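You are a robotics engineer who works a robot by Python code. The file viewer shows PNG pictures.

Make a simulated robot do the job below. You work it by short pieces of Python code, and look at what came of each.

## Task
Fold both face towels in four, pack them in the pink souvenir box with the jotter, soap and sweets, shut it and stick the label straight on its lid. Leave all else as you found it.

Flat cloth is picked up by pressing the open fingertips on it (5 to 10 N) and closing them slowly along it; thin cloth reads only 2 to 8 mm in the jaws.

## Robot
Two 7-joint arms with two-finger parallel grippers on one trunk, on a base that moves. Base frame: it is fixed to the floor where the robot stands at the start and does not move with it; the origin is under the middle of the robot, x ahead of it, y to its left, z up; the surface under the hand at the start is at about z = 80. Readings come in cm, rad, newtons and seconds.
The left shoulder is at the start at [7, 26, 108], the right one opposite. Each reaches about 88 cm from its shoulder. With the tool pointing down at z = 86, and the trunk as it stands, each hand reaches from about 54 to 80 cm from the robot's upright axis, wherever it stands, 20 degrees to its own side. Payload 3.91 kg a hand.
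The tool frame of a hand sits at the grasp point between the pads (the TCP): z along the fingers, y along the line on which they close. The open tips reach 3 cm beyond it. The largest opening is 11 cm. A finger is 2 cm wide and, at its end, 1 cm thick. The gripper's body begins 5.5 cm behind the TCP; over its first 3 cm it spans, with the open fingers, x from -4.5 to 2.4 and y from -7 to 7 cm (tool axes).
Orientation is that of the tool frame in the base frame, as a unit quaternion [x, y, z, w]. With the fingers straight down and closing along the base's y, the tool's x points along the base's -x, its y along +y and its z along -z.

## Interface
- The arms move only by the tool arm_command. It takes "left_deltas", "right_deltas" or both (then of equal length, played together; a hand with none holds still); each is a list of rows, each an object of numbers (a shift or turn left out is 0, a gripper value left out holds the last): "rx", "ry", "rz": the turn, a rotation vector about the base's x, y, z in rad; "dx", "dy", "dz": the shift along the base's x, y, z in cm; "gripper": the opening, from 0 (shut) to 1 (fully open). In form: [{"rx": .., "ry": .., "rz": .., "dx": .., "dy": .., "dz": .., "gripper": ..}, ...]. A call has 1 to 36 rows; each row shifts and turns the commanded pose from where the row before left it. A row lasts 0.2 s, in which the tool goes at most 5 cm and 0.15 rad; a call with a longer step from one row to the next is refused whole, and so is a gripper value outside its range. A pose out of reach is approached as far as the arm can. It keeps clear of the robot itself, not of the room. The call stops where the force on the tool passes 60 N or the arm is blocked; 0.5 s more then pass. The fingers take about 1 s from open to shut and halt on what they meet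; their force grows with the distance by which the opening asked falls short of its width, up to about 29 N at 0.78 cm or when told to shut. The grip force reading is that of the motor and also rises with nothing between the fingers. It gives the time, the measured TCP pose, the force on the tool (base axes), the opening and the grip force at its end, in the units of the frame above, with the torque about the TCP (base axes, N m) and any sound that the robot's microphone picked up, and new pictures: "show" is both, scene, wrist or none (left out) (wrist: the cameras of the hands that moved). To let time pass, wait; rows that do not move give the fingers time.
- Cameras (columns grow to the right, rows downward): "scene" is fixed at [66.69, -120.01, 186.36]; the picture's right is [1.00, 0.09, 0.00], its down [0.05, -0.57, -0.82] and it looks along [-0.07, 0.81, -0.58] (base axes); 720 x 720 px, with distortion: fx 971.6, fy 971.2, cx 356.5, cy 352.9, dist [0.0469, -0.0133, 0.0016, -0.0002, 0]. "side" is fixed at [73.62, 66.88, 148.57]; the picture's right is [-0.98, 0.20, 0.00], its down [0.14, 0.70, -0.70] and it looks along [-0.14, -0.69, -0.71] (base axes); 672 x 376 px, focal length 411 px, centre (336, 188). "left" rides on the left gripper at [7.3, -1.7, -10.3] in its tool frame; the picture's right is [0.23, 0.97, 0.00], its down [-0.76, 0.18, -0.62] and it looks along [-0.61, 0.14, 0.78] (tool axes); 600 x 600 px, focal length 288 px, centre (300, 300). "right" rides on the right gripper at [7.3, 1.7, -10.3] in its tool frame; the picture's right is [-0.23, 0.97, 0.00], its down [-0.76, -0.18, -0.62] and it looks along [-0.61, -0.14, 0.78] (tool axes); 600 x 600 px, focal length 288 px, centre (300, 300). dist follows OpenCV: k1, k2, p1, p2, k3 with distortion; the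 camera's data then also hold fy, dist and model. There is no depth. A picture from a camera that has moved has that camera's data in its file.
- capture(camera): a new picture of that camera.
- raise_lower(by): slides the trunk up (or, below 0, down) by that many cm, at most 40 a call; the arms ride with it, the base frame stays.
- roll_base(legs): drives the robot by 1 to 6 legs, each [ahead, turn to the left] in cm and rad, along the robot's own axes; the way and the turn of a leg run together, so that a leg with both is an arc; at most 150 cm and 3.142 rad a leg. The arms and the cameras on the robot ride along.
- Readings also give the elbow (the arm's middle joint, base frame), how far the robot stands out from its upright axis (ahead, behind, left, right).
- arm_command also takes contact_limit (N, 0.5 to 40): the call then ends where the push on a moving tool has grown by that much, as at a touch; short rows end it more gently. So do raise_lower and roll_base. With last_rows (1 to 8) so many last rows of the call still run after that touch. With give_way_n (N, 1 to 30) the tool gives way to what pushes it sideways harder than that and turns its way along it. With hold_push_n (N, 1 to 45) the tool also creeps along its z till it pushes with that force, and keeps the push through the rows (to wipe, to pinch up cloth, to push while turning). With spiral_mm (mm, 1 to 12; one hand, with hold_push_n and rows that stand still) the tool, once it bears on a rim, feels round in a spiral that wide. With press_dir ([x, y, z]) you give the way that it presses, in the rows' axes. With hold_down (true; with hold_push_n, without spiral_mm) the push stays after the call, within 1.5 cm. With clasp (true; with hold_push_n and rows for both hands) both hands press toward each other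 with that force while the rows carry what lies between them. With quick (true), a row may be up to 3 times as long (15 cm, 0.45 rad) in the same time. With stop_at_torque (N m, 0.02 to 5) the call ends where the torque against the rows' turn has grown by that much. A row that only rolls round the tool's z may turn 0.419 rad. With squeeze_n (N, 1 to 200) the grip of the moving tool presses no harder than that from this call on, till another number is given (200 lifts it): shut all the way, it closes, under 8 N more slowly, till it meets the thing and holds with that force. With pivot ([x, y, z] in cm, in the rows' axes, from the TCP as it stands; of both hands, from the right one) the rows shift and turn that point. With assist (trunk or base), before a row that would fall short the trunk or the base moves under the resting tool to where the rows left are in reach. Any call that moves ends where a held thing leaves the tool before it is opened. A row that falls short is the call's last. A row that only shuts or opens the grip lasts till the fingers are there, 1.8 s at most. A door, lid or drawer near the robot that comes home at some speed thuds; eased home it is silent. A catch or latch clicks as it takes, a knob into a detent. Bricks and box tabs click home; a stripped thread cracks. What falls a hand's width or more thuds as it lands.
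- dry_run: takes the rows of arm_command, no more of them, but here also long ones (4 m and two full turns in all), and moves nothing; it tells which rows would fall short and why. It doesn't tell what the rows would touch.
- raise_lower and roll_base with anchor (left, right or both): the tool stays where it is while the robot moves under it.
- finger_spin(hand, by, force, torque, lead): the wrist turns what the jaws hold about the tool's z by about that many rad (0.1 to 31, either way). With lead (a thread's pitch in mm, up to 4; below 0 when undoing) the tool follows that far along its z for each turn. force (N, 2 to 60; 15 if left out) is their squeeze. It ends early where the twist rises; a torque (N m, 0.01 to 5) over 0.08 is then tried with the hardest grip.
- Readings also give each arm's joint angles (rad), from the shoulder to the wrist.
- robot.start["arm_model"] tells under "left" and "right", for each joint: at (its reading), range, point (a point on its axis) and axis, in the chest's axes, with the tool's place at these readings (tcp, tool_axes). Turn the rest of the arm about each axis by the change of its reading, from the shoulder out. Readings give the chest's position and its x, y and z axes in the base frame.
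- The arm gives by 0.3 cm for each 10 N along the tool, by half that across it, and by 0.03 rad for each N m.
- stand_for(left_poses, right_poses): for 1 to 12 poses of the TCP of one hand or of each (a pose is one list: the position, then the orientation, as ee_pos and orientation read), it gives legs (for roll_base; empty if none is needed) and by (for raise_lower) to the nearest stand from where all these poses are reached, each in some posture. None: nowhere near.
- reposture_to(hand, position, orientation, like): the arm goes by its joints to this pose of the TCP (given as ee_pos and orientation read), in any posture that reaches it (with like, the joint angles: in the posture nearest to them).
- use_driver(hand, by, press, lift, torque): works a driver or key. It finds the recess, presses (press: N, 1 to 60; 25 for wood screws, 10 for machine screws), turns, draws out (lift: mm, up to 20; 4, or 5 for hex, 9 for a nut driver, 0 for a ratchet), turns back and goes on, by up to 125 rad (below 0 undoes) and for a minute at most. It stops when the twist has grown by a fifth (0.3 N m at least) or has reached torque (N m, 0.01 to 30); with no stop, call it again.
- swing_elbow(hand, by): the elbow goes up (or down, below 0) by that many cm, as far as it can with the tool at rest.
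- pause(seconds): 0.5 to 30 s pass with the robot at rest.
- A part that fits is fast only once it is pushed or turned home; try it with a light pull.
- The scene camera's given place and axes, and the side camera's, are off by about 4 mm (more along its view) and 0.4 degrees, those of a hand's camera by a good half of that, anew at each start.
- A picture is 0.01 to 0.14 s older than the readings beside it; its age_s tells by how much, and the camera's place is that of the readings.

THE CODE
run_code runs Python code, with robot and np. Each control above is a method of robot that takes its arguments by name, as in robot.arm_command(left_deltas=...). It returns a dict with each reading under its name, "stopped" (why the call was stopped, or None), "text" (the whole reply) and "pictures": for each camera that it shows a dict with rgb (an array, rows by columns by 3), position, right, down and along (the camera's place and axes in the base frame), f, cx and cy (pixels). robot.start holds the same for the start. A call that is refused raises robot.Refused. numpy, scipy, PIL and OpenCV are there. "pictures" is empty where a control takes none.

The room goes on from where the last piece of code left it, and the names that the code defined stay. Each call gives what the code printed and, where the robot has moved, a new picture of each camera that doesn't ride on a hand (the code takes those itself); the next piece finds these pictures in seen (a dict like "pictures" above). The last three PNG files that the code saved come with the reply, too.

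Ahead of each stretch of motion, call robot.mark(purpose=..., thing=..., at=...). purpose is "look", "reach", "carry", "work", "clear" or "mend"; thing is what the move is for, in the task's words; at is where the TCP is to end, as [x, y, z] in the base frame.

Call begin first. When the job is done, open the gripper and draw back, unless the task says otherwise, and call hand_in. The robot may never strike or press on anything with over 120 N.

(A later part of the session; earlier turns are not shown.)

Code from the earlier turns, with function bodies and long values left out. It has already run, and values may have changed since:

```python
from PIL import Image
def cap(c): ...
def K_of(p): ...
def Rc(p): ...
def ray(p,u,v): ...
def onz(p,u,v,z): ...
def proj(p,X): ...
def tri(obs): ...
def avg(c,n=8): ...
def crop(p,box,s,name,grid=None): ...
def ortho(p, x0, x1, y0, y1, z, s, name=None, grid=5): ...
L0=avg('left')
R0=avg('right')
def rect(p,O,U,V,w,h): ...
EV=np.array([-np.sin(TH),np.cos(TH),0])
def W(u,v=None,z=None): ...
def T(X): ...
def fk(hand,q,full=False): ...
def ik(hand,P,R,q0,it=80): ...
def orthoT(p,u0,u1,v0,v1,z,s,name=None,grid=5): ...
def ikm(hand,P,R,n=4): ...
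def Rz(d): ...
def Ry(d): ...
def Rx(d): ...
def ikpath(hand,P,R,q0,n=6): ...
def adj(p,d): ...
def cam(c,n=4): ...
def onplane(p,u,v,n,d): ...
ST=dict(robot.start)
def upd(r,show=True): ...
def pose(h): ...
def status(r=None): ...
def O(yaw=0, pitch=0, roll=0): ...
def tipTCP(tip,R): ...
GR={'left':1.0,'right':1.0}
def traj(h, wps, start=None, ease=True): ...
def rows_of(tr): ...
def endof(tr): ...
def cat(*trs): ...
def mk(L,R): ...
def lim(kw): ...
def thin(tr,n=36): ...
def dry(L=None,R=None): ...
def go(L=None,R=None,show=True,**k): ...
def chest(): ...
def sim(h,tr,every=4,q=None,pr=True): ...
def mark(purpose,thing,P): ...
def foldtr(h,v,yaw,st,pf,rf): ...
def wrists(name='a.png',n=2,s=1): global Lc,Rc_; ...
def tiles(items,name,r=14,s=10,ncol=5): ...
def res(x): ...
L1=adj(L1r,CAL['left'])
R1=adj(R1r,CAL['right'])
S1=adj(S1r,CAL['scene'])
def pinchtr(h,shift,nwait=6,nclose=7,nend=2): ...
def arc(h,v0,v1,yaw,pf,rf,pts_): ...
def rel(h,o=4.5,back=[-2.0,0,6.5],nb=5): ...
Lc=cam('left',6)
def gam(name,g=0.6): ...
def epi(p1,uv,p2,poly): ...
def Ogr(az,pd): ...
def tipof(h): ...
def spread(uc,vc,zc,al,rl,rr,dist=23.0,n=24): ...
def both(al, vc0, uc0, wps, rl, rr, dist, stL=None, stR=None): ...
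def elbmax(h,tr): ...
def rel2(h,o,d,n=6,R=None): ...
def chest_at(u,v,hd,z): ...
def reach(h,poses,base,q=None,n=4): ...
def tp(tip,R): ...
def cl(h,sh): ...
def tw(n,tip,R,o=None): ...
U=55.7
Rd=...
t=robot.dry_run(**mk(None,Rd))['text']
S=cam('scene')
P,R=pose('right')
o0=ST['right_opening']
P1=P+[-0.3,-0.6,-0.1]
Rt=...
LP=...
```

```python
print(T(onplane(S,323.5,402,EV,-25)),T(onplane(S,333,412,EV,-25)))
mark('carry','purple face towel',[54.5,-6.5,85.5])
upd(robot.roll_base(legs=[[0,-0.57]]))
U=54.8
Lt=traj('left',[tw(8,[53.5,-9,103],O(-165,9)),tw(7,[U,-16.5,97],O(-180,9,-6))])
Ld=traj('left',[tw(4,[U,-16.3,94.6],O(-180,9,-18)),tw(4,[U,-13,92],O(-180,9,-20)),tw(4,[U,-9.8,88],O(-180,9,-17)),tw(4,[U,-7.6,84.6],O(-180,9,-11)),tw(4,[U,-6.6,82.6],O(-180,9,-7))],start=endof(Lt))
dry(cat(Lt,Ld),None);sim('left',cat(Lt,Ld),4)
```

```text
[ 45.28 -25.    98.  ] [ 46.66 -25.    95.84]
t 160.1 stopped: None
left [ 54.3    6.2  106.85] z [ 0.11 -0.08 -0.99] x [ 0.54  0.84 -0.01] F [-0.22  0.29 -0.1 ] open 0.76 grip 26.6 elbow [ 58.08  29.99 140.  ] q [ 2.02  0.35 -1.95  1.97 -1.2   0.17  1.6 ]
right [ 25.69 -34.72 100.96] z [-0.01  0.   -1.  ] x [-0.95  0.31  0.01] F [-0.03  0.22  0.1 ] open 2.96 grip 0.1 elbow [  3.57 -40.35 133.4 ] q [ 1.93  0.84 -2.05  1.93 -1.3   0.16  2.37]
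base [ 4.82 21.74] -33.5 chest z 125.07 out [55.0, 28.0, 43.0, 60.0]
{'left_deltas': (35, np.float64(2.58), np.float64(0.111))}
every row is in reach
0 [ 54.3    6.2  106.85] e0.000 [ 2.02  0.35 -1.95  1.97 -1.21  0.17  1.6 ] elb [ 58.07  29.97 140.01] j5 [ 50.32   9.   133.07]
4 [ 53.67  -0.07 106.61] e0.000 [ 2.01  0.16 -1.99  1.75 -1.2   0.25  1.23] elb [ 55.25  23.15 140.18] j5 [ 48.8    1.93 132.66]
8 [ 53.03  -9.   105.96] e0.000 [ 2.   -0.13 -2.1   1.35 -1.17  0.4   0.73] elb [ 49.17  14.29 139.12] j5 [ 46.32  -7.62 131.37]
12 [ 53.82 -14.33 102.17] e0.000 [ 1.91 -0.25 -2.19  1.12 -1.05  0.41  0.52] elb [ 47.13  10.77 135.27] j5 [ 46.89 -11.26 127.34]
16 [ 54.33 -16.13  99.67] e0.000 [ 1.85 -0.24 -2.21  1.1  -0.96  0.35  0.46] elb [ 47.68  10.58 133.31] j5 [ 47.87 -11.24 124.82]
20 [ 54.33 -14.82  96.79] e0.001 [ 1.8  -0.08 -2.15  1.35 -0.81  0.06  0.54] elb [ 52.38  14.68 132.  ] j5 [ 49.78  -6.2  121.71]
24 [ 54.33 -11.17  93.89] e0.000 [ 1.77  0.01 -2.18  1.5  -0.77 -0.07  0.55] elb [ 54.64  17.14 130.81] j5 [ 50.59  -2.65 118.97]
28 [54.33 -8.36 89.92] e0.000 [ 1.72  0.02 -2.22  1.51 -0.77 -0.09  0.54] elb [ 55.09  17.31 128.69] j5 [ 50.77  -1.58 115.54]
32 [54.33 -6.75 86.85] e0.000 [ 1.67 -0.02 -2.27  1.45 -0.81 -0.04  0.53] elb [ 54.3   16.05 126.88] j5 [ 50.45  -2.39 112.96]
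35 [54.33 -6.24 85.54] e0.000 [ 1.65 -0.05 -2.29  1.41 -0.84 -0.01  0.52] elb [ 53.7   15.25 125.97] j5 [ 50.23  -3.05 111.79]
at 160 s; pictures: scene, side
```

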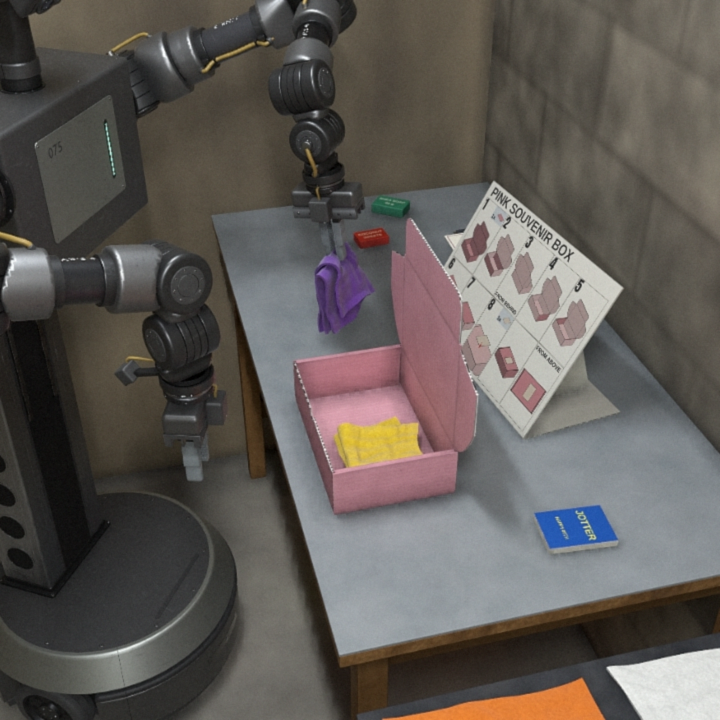

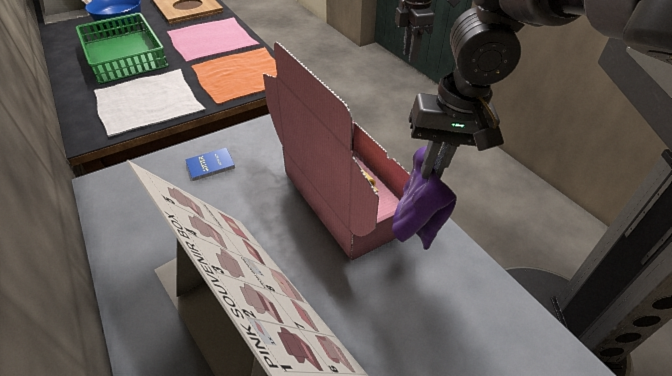

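```python
S=cam('scene',6);D=cam('side',6);wrists(n=3)
crop(S,(290,220,400,350),7,'b.png',20);gam('b.png');crop(D,(375,120,485,260),7,'c.png',20);gam('c.png',0.5)
```

```text
at 160 s; pictures: a.png, b.png, c.png
```

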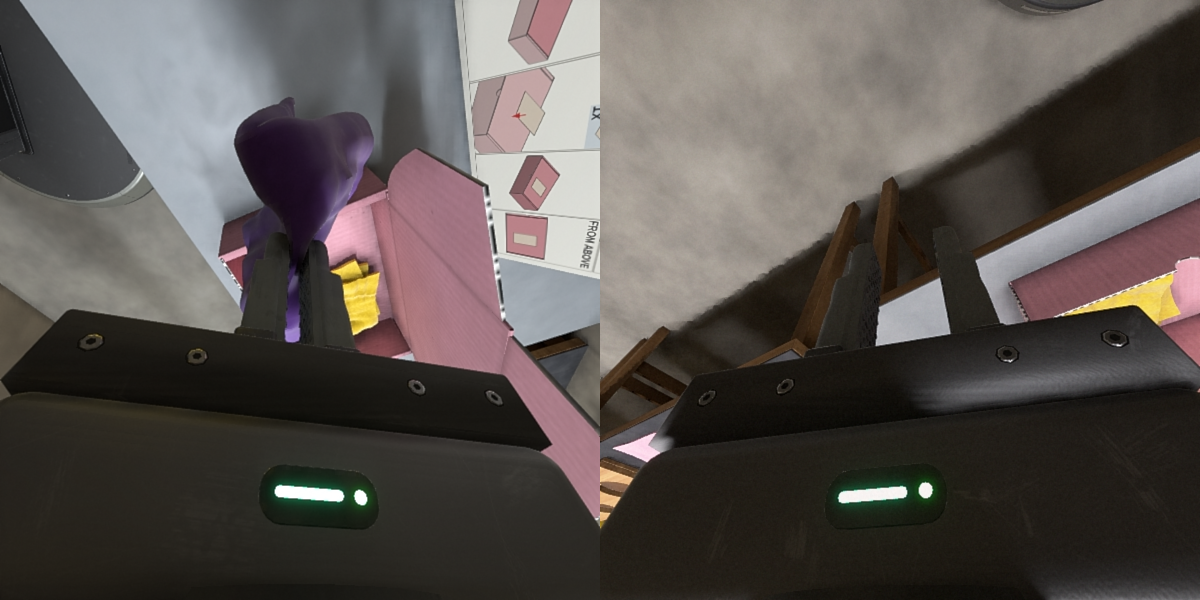

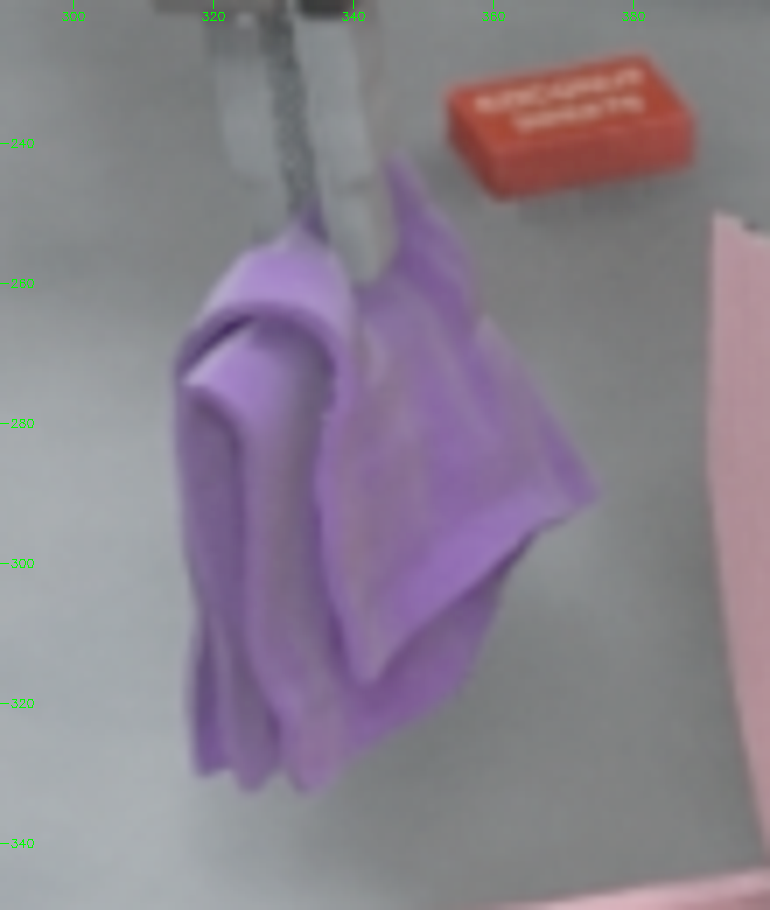

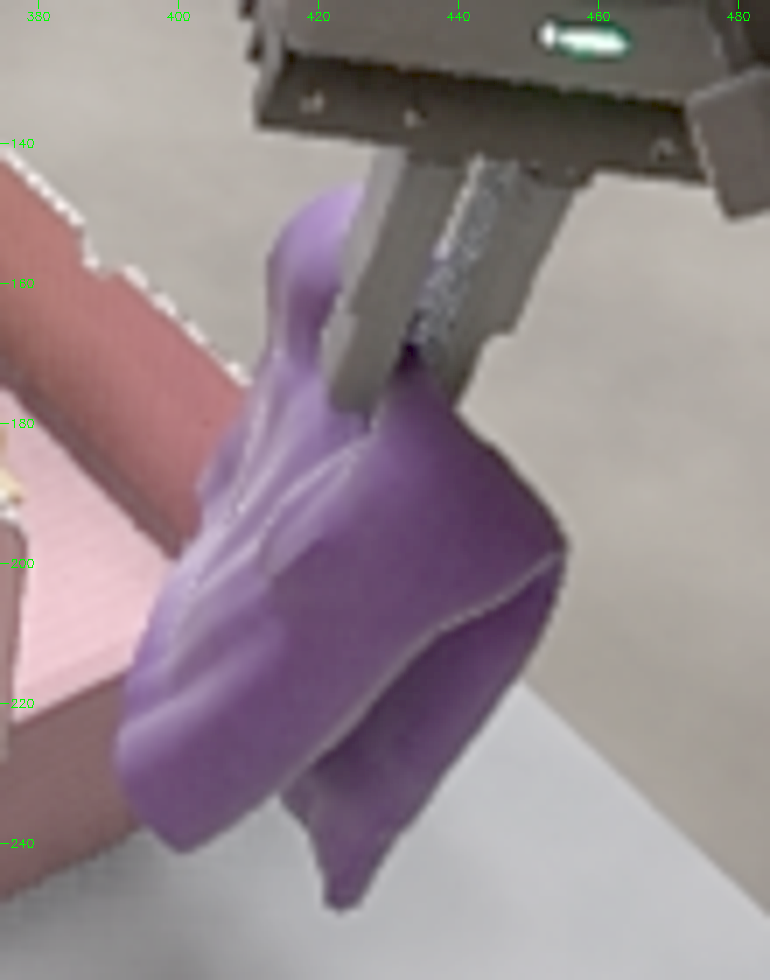

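```python
U=55.0;PT=7
Lt=traj('left',[tw(8,[53.5,-9,103],O(-165,9)),tw(7,[U,-16.5,97.3],O(-180,PT,-6))])
go(Lt,None,show=False);S=cam('scene');crop(S,(280,300,480,500),4.5,'c.png',20)
Ld=traj('left',[tw(4,[U,-16.3,94.9],O(-180,PT,-18)),tw(4,[U,-13,92.3],O(-180,PT,-20)),tw(4,[U,-9.8,88],O(-180,PT,-17)),tw(4,[U,-7.5,84.6],O(-180,PT,-11)),tw(4,[U,-6.5,82.6],O(-180,PT,-7))])
go(Ld,None,contact_limit=None) if False else go(Ld,None)
wrists(n=2)
S=cam('scene');crop(S,(280,320,480,520),4.5,'b.png',20)
```

```text
t 168.7 stopped: None
  > left joints allow a turn about the tool's z of: [3.665, -2.967]
left [54.65 -6.19 85.59] z [ 0.12 -0.12 -0.99] x [0.99 0.01 0.12] F [-0.03 -0.09  0.1 ] open 0.74 grip 26.8 elbow [ 54.74  16.54 124.6 ] q [ 1.6  -0.01 -2.2   1.37 -0.9  -0.01  0.43]
right [ 25.69 -34.72 100.96] z [-0.01  0.   -1.  ] x [-0.95  0.31  0.01] F [0.19 0.25 0.  ] open 2.96 grip 0.2 elbow [  3.57 -40.35 133.5 ] q [ 1.93  0.84 -2.05  1.93 -1.3   0.15  2.37]
base [ 4.82 21.74] -33.5 chest z 125.24 out [63.0, 28.0, 33.0, 60.0]
at 169 s; pictures: scene, side, c.png, a.png, b.png
```

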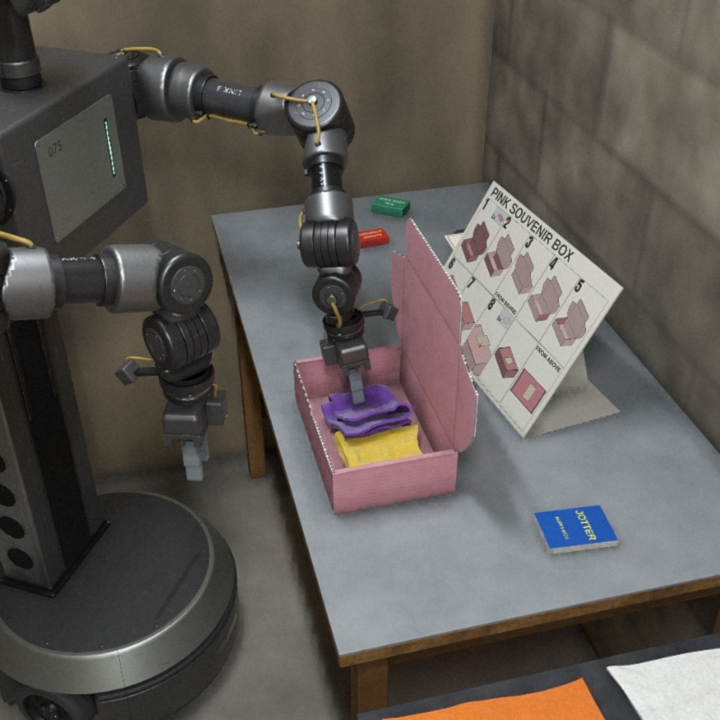

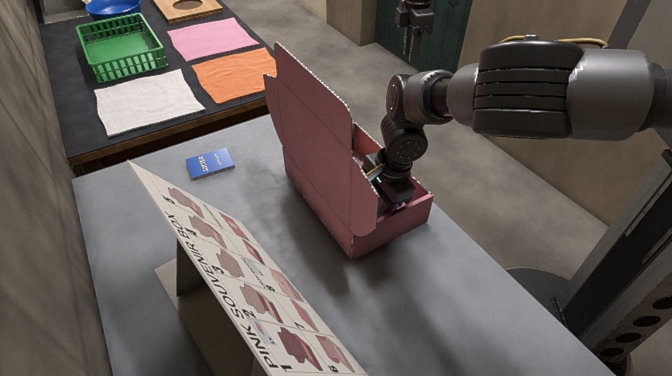

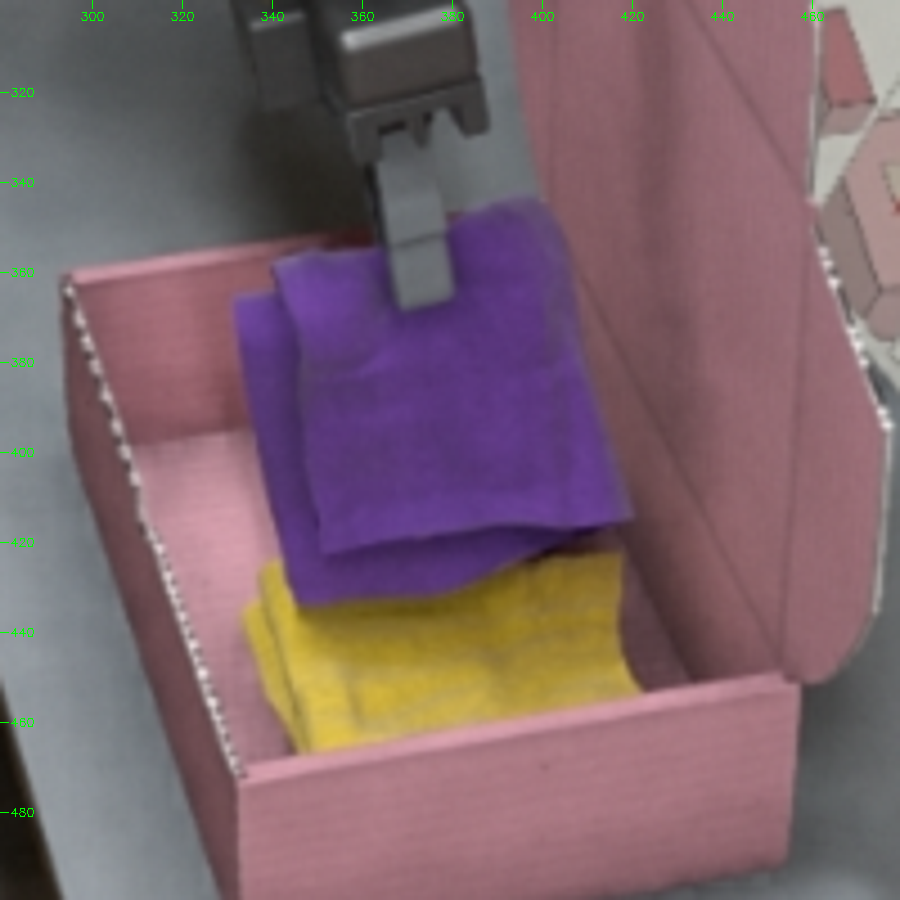

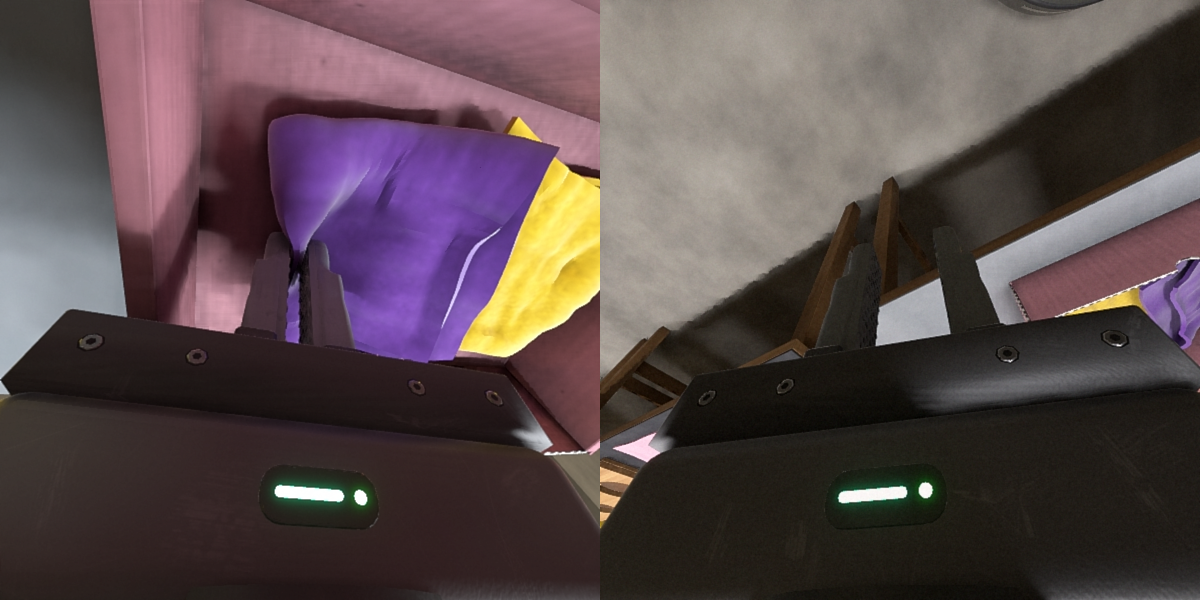

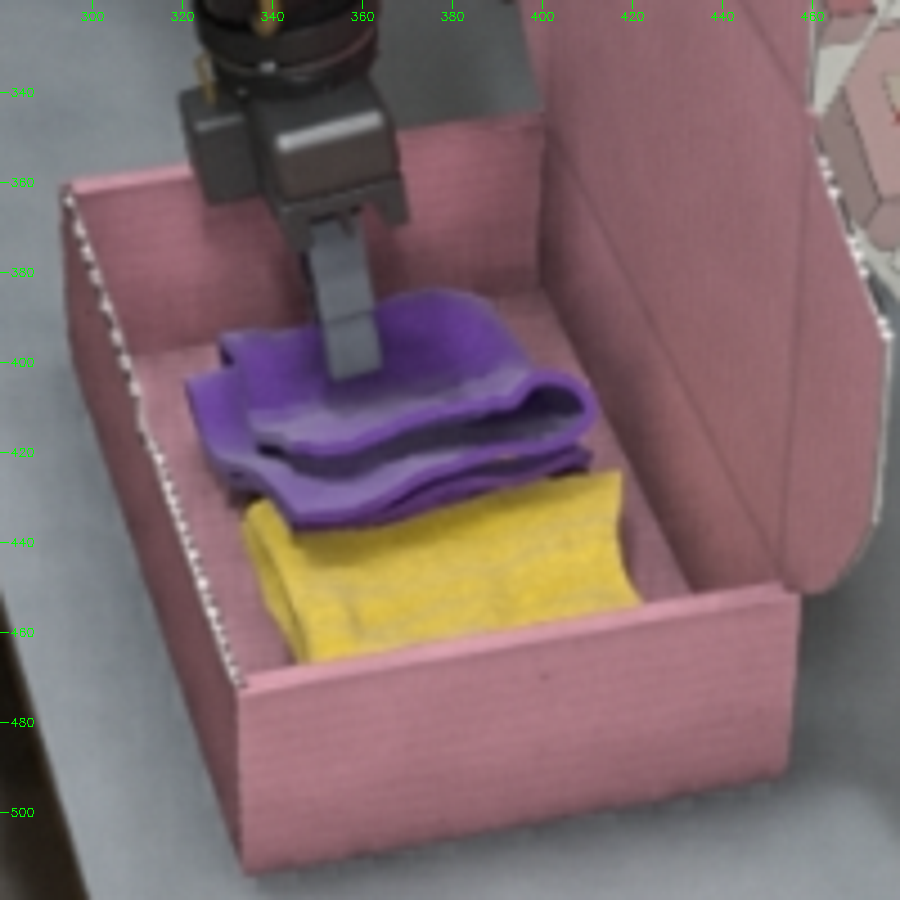

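```python
print(T(onz(S,321.5,405,82)),T(onz(Lc,272,125,82)),T(onz(Lc,300,115,82)))
P,R=pose('left');o0=ST['left_opening']
P1=P+[0.7,0.4,-0.1]
Lt=traj('left',[(3,P1,None,None),(4,P1+[0,0,0.3],None,3.0),(5,P1+[-1,-1.0,8],O(-180,9,-2),None),(6,[51.5,-7,101],O(-170,9),None)],start=(P,R,o0))
mark('clear','purple face towel',Lt[0][-1])
go(Lt,None);wrists(n=3)
orthoT(Lc,44,66,-32,0,82,30,'c.png',grid=2)
S=cam('scene');crop(S,(280,320,480,520),4.5,'b.png',20)
```

```text
[48.79 -5.8  82.  ] [60.48 -4.58 82.  ] [61.1  -5.68 82.  ]
t 173.3 stopped: None
  > left joints allow a turn about the tool's z of: [4.014, -2.269]
left [ 51.53  -7.04 101.  ] z [ 0.16 -0.   -0.99] x [0.97 0.18 0.16] F [-0.16 -0.16  0.1 ] open 2.96 grip 0.1 elbow [ 51.56  15.   135.4 ] q [ 1.89 -0.08 -2.03  1.47 -1.21  0.22  0.72]
right [ 25.7  -34.72 100.97] z [-0.01  0.   -1.  ] x [-0.95  0.31  0.01] F [-0.09  0.03  0.2 ] open 2.96 grip 0.0 elbow [  3.57 -40.34 133.4 ] q [ 1.93  0.84 -2.05  1.93 -1.3   0.16  2.37]
base [ 4.82 21.74] -33.5 chest z 125.06 out [60.0, 28.0, 32.0, 60.0]
at 173 s; pictures: scene, side, a.png, c.png, b.png
```

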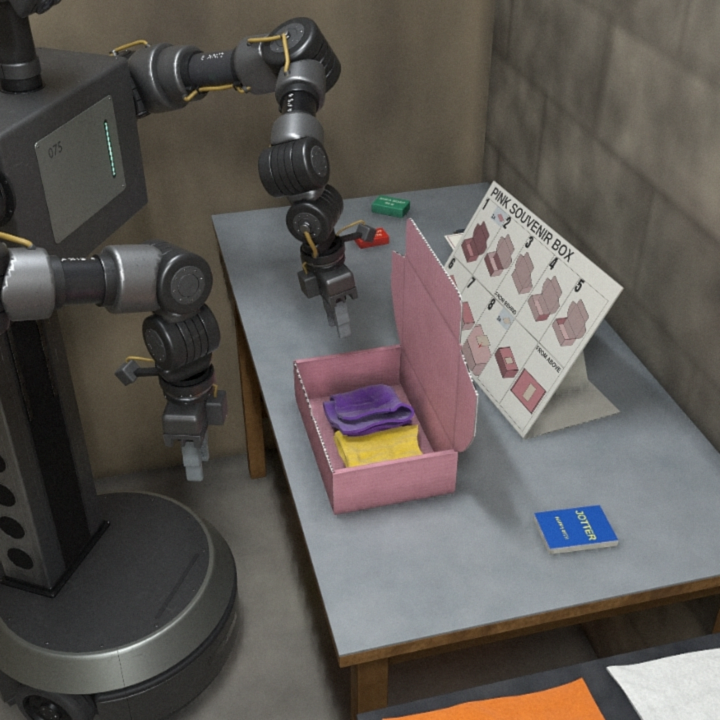

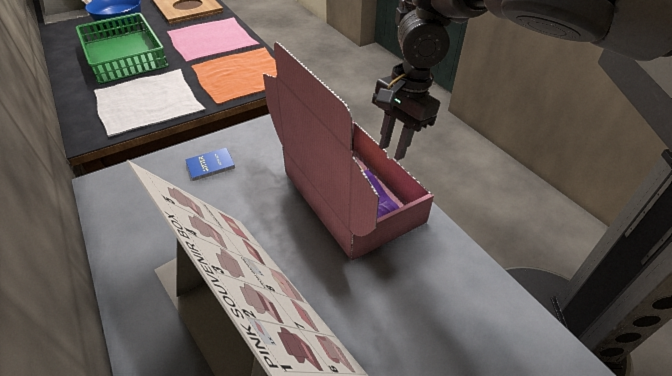

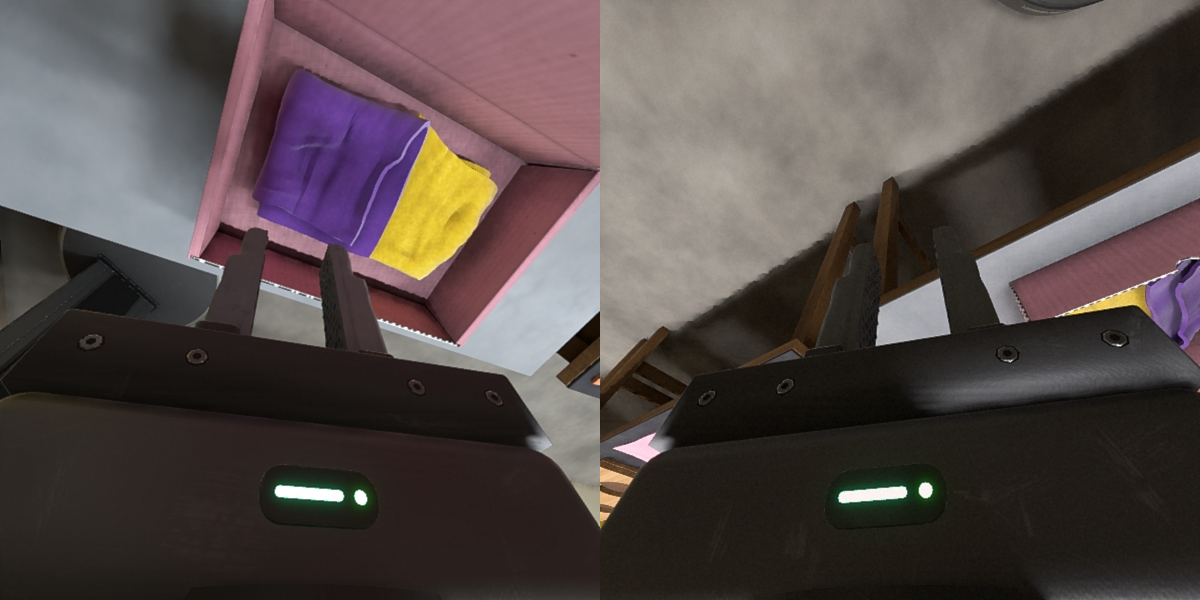

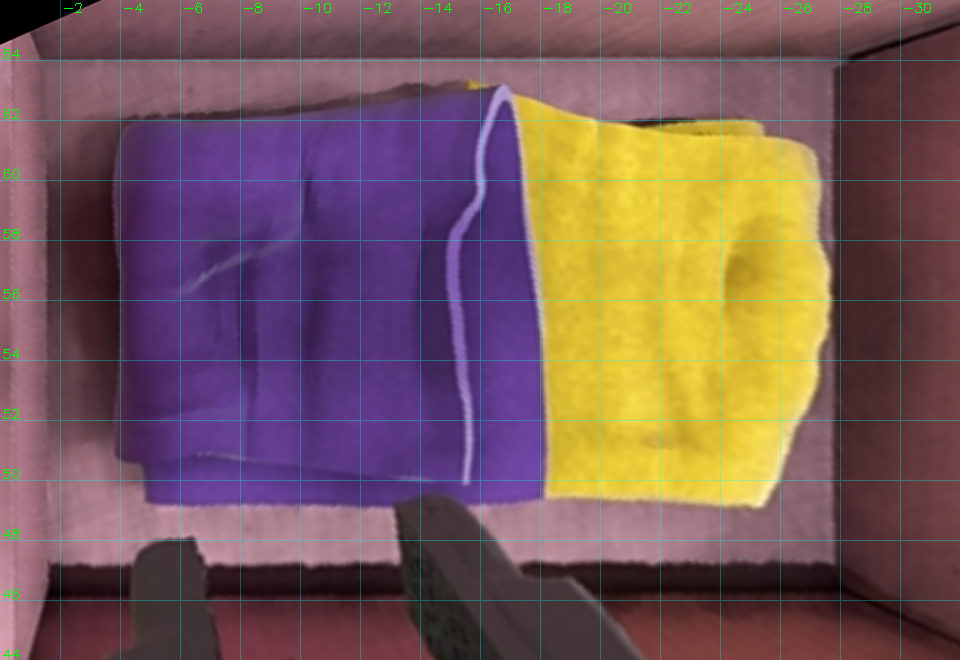

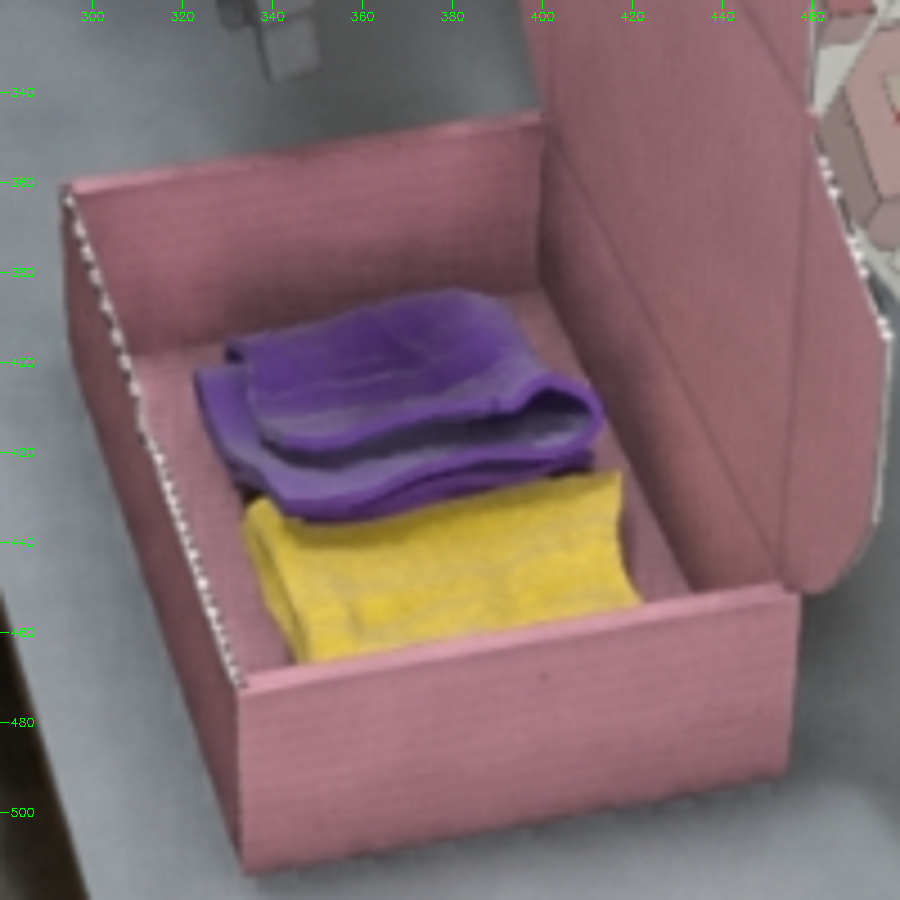

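```python
S=cam('scene',10);D=cam('side',8)
crop(S,(345,190,420,255),12,'a.png',5)
crop(L1,(275,180,400,300),8,'b.png',10)
a=np.array(Image.fromarray(S['rgb']).crop((525,495,630,565)).resize((840,560),Image.BICUBIC));b=np.array(Image.fromarray(D['rgb']).crop((178,135,248,191)).resize((700,560),Image.BICUBIC))
Image.fromarray(np.hstack([a,b])).save('c.png')
```

```text
at 173 s; pictures: a.png, b.png, c.png
```

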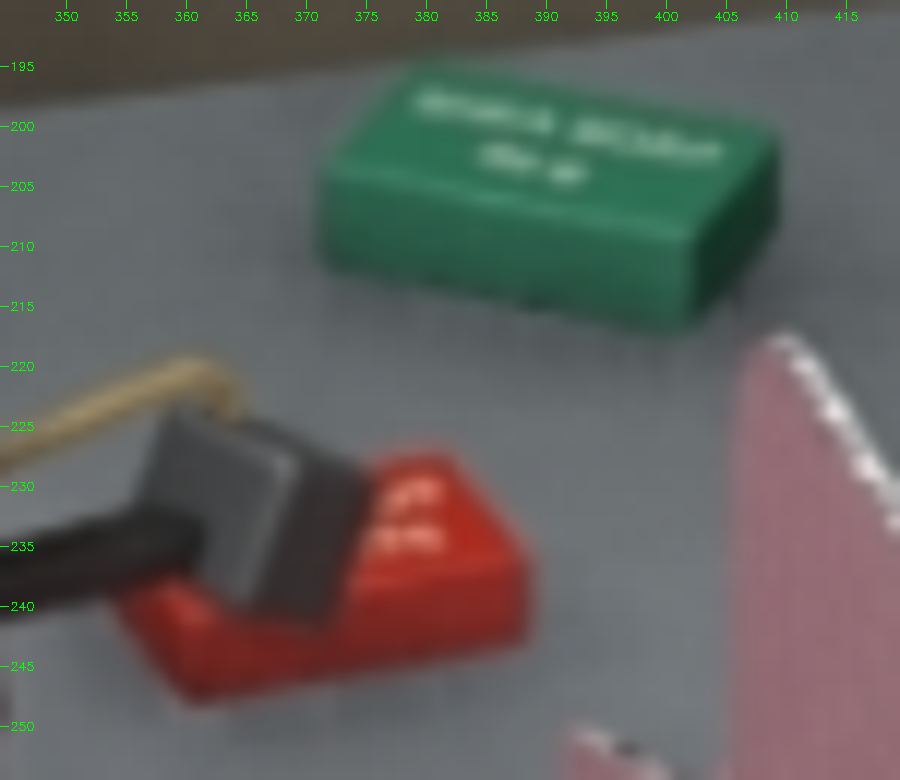

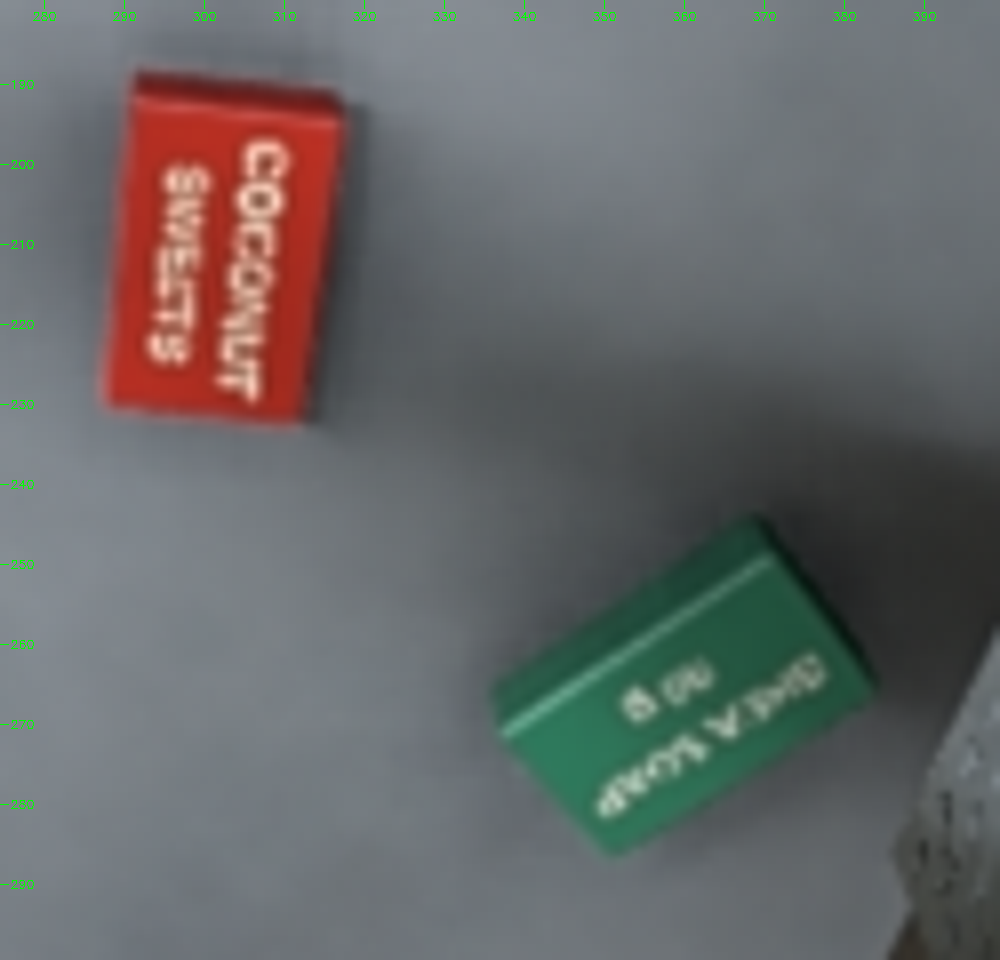

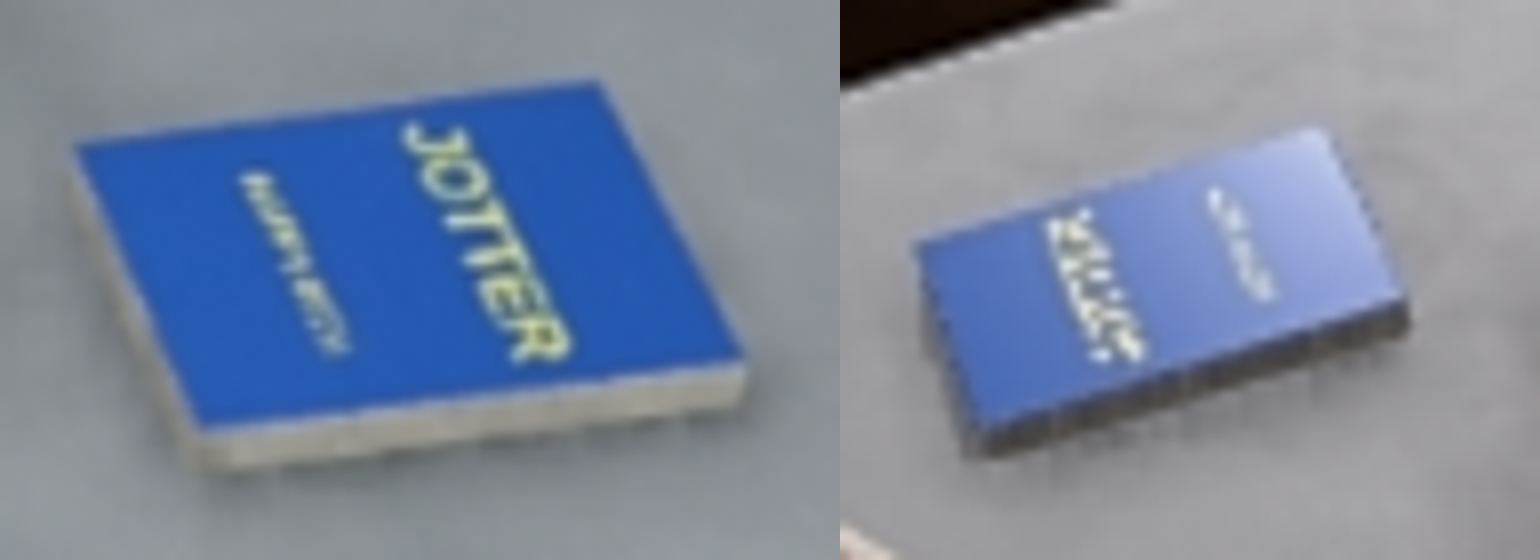

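```python
def boxfit(name,obs):
    Xs=np.array([T(tri(o)[0]) for o in obs]);c=Xs.mean(0);e1=(Xs[1]-Xs[0]+Xs[2]-Xs[3])/2;e2=(Xs[3]-Xs[0]+Xs[2]-Xs[1])/2
    print(name,c,'len',np.linalg.norm(e1).round(2),np.degrees(np.arctan2(e1[1],e1[0])).round(1),'wid',np.linalg.norm(e2).round(2),np.degrees(np.arctan2(e2[1],e2[0])).round(1));print(Xs)
boxfit('soap',[[(L1,371,248.7),(S,371,203)],[(L1,336.5,271.5),(S,402,208.5)],[(L1,351,287),(S,409.7,200.2)],[(L1,384.7,265),(S,379,194.2)]])
boxfit('sweets',[[(L1,291,192.3),(S1,360,241)],[(L1,287.3,230),(S,388.7,236)],[(L1,313,232.5),(S,381.7,227.2)],[(L1,317.7,194.5),(S1,353.5,231.5)]])
sc=lambda x,y:(525+x/8-.5,495+y/8-.5);sd=lambda x,y:(178+(x-840)/10-.5,135+y/10-.5)
boxfit('jotter',[[(S,*sc(200,434)),(D,*sd(1325,120))],[(S,*sc(748,358)),(D,*sd(913,243))],[(S,*sc(600,78)),(D,*sd(980,428))],[(S,*sc(72,145)),(D,*sd(1408,295))]])
def Op(yaw,pitch): return Rz(yaw)@O(0,pitch)   # pitch about the closing axis
for base in[(18,25,25,117),(22,26,25,117),(22,26,30,121),(24,26,25,125),(26,27,28,125),(22,24,25,125)]:
    o2=reach('left',[tp([72,58,95],O(-60)),tp([80.5,65,80.7],Op(-40,10))],base)
    o3=reach('left',[tp([72,58,95],O(-60)),tp([80.5,65,80.7],O(-40))],base)
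    o=reach('right',[tp([65,42,95],O(100)),tp([72.5,51.8,80.6],Rz(186)@O(0,-12))],base)
    o4=reach('right',[tp([65,42,95],O(100)),tp([72.5,51.8,80.6],O(96,0,15))],base)
    print(base,'L',[(round(float(e),2),round(float(p[1]),1)) for e,p,_ in (o2[1],o3[1])],'R',round(o[1][0],2),round(o4[1][0],2))
```

```text
soap [81.37 65.62 82.11] len 7.88 -37.6 wid 5.01 52.9
[[76.78 66.07 82.09]
 [82.93 61.18 82.23]
 [86.05 65.25 82.02]
 [79.71 69.98 82.09]]
sweets [73.01 52.07 81.67] len 6.85 6.5 wid 4.55 95.5
[[69.85 49.49 81.7 ]
 [76.6  50.12 81.66]
 [76.23 54.79 81.5 ]
 [69.36 53.88 81.81]]
jotter [ 79.23 -42.39  81.19] len 10.44 -4.2 wid 7.39 85.2
[[ 73.71 -45.72  81.2 ]
 [ 84.13 -46.44  81.21]
 [ 84.74 -39.11  81.17]
 [ 74.34 -38.31  81.16]]
(18, 25, 25, 117) L [(0.04, 62.1), (0.18, 60.6)] R 0.0 0.0
(22, 26, 25, 117) L [(0.0, 66.0), (0.02, 57.8)] R 0.0 0.0
(22, 26, 30, 121) L [(0.0, 60.1), (0.15, 57.7)] R 0.0 0.0
(24, 26, 25, 125) L [(0.0, 66.8), (0.01, 58.9)] R 0.0 0.0
(26, 27, 28, 125) L [(0.0, 68.5), (0.0, 58.8)] R 0.0 0.0
(22, 24, 25, 125) L [(0.0, 59.2), (0.1, 60.2)] R 0.0 0.0
at 173 s; pictures: none, as the robot has not moved
```

```python
HU,HZ=64.45,88.4;CL,CR=-1.9,-28.5
def flap_pose(side,th,phi,r=5.3,s=16.2,lean=0):
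    # TCP pose pinching a side flap from above; th: fold angle, phi: lid tilt toward the robot
    sg=1 if side=='left' else -1;cv=CL if side=='left' else CR
    R=O(-90*sg,0,-sg*lean);P=np.array([0,sg*r,s])
    A=Rz(sg*th);R=A@R;P=A@P
    B=Ry(-phi);return np.array([HU,cv,HZ])+B@P,B@R
for u0 in[-4,2,8]:
  for z in[112,125,135]:
    seq=[(0,0),(45,0),(90,0),(100,0),(115,0),(100,15),(95,35)]
    o=reach('left',[flap_pose('left',a,b) for a,b in seq],(u0,-15.2,0,z),q=np.array([2.0,.3,-2.1,1.6,-1.1,.3,1.2]))
    print(u0,z,[(round(float(e),2),round(float(q[6]),2)) for e,p,q in o])
```

```text
-4 112 [(0.04, 0.48), (0.0, 1.51), (0.0, 2.41), (0.0, 2.59), (0.0, 2.83), (0.03, 2.97), (0.21, 2.97)]
-4 125 [(0.0, 0.83), (0.0, 1.65), (0.0, 2.5), (0.0, 2.67), (0.0, 2.92), (0.04, 2.97), (0.14, 2.97)]
-4 135 [(0.0, 0.87), (0.0, 1.66), (0.0, 2.46), (0.0, 2.62), (0.0, 2.84), (0.0, 2.97), (0.02, 2.97)]
2 112 [(0.0, 0.91), (0.0, 1.81), (0.0, 2.7), (0.0, 2.88), (0.08, 2.97), (0.17, 2.97), (0.33, 2.97)]
2 125 [(0.0, 1.06), (0.0, 1.93), (0.0, 2.78), (0.0, 2.96), (0.12, 2.97), (0.17, 2.97), (0.26, 2.97)]
2 135 [(0.0, 1.07), (0.0, 1.92), (0.0, 2.75), (0.0, 2.92), (0.08, 2.97), (0.1, 2.97), (0.13, 2.97)]
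8 112 [(0.0, 1.14), (0.0, 2.06), (0.0, 2.94), (0.08, 2.97), (0.21, 2.97), (0.3, 2.97), (0.45, 2.97)]
8 125 [(0.0, 1.25), (0.0, 2.16), (0.02, 2.97), (0.12, 2.97), (0.26, 2.97), (0.3, 2.97), (0.36, 2.97)]
8 135 [(0.0, 1.25), (0.0, 2.13), (0.0, 2.97), (0.08, 2.97), (0.22, 2.97), (0.22, 2.97), (0.21, 2.97)]
at 173 s; pictures: none, as the robot has not moved
```

```python
status()
S2=cam('scene',3); D2=cam('side',3)
from PIL import Image
Image.fromarray(np.uint8(np.clip(S2['rgb'],0,255))).resize((1080,1080)).save('s2.png')
Image.fromarray(np.uint8(np.clip(D2['rgb'],0,255))).resize((1344,752)).save('d2.png')
```

```text
left [ 51.53  -7.04 101.  ] z [ 0.16 -0.   -0.99] x [0.97 0.18 0.16] F [-0.16 -0.16  0.1 ] open 2.96 grip 0.1 elbow [ 51.56  15.   135.4 ] q [ 1.89 -0.08 -2.03  1.47 -1.21  0.22  0.72]
right [ 25.7  -34.72 100.97] z [-0.01  0.   -1.  ] x [-0.95  0.31  0.01] F [-0.09  0.03  0.2 ] open 2.96 grip 0.0 elbow [  3.57 -40.34 133.4 ] q [ 1.93  0.84 -2.05  1.93 -1.3   0.16  2.37]
base [ 4.82 21.74] -33.5 chest z 125.06 out [60.0, 28.0, 32.0, 60.0]
at 173 s; pictures: s2.png, d2.png
```

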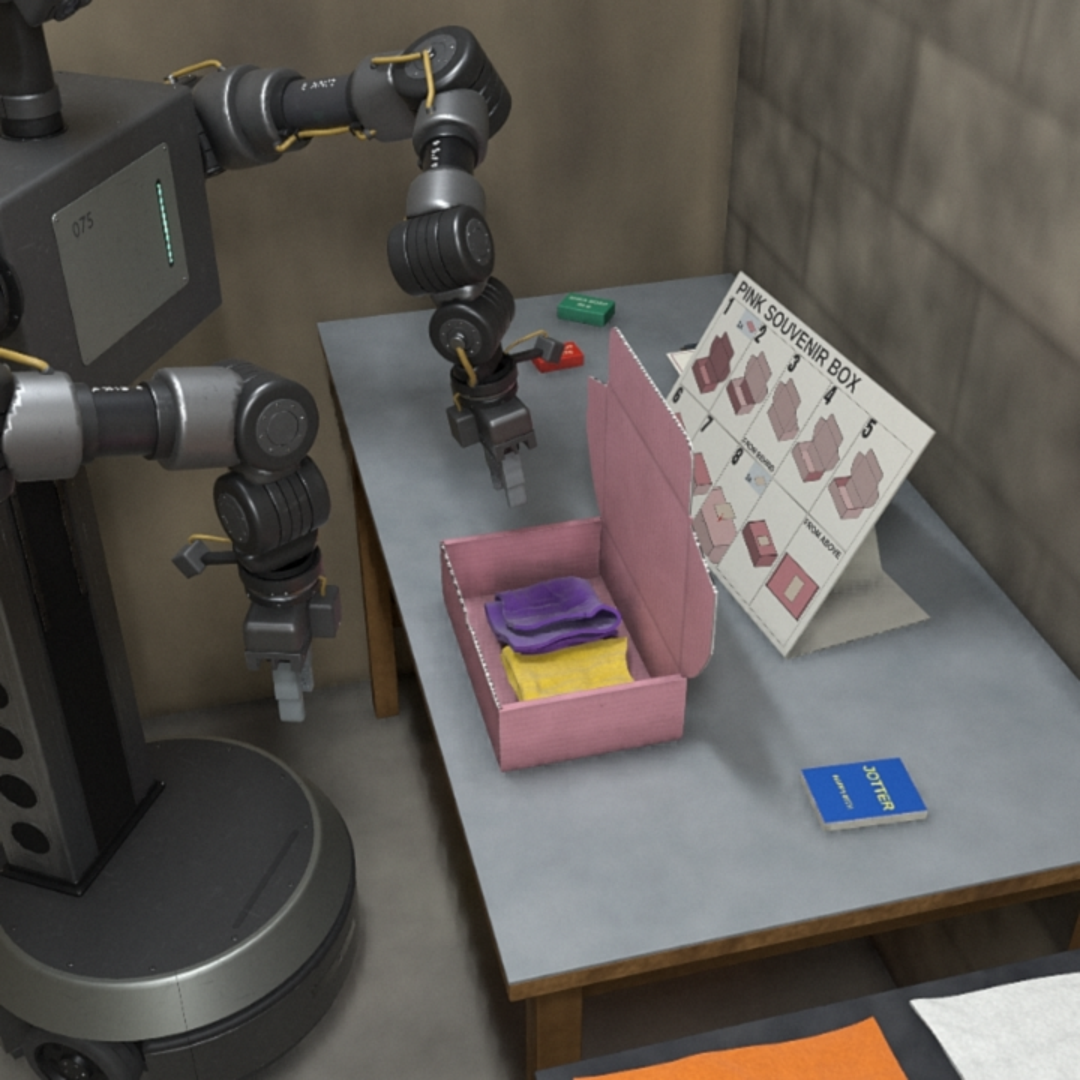

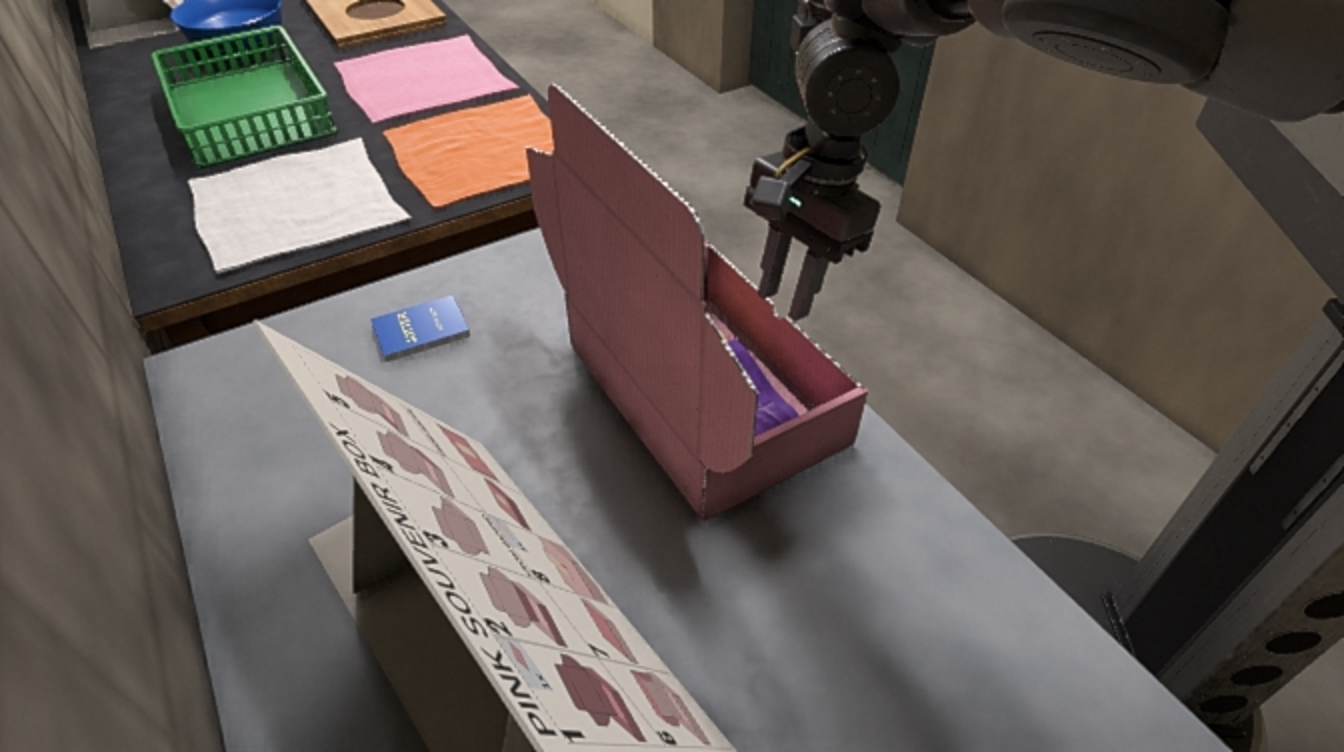

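```python
wrists('a.png',2,1)
am=robot.start['arm_model']
for h in am:
    print(h,am[h] if h=='left' else '')
print(GR)
Image.fromarray(np.hstack([L1['rgb'],R1['rgb']])).save('b.png')
Image.fromarray(np.hstack([L0['rgb'],R0['rgb']])).save('c.png')
```

```text
left {'at': [2.31116, 0.41853, -2.25514, 1.49732, -1.29905, 0.68644, 2.50874], 'range': [[-1.15192, 2.96706], [-0.40143, 2.56563], [-2.56563, 2.56563], [0.03491, 2.51327], [-1.46608, 1.46608], [-2.00713, 2.00713], [-3.00197, 3.00197]], 'point': [[6.98, 18.77, 0.01], [6.98, 26.01, 0.01], [14.64, 30.62, 7.01], [34.54, 39.19, 22.55], [52.88, 24.92, 19.68], [56.84, 27.82, 13.68], [56.83, 27.82, 8.18]], 'axis': [[0.0, -1.0, 0.0], [-0.6747, 0.0, 0.7381], [-0.6744, -0.4063, -0.6165], [0.3332, 0.5777, -0.7452], [-0.6242, -0.4573, -0.6335], [-0.5913, 0.8064, 0.0005], [0.0006, -0.0002, 1.0]], 'slides': [False, False, False, False, False, False, False], 'tcp': [56.83, 27.83, -5.32], 'tool_axes': [[-1.0, 0.0001, 0.0006], [0.0001, 1.0, 0.0002], [-0.0006, 0.0002, -1.0]]}
right 
{'left': np.float64(0.2727272727272727), 'right': np.float64(0.2727272727272727)}
at 173 s; pictures: a.png, b.png, c.png
```

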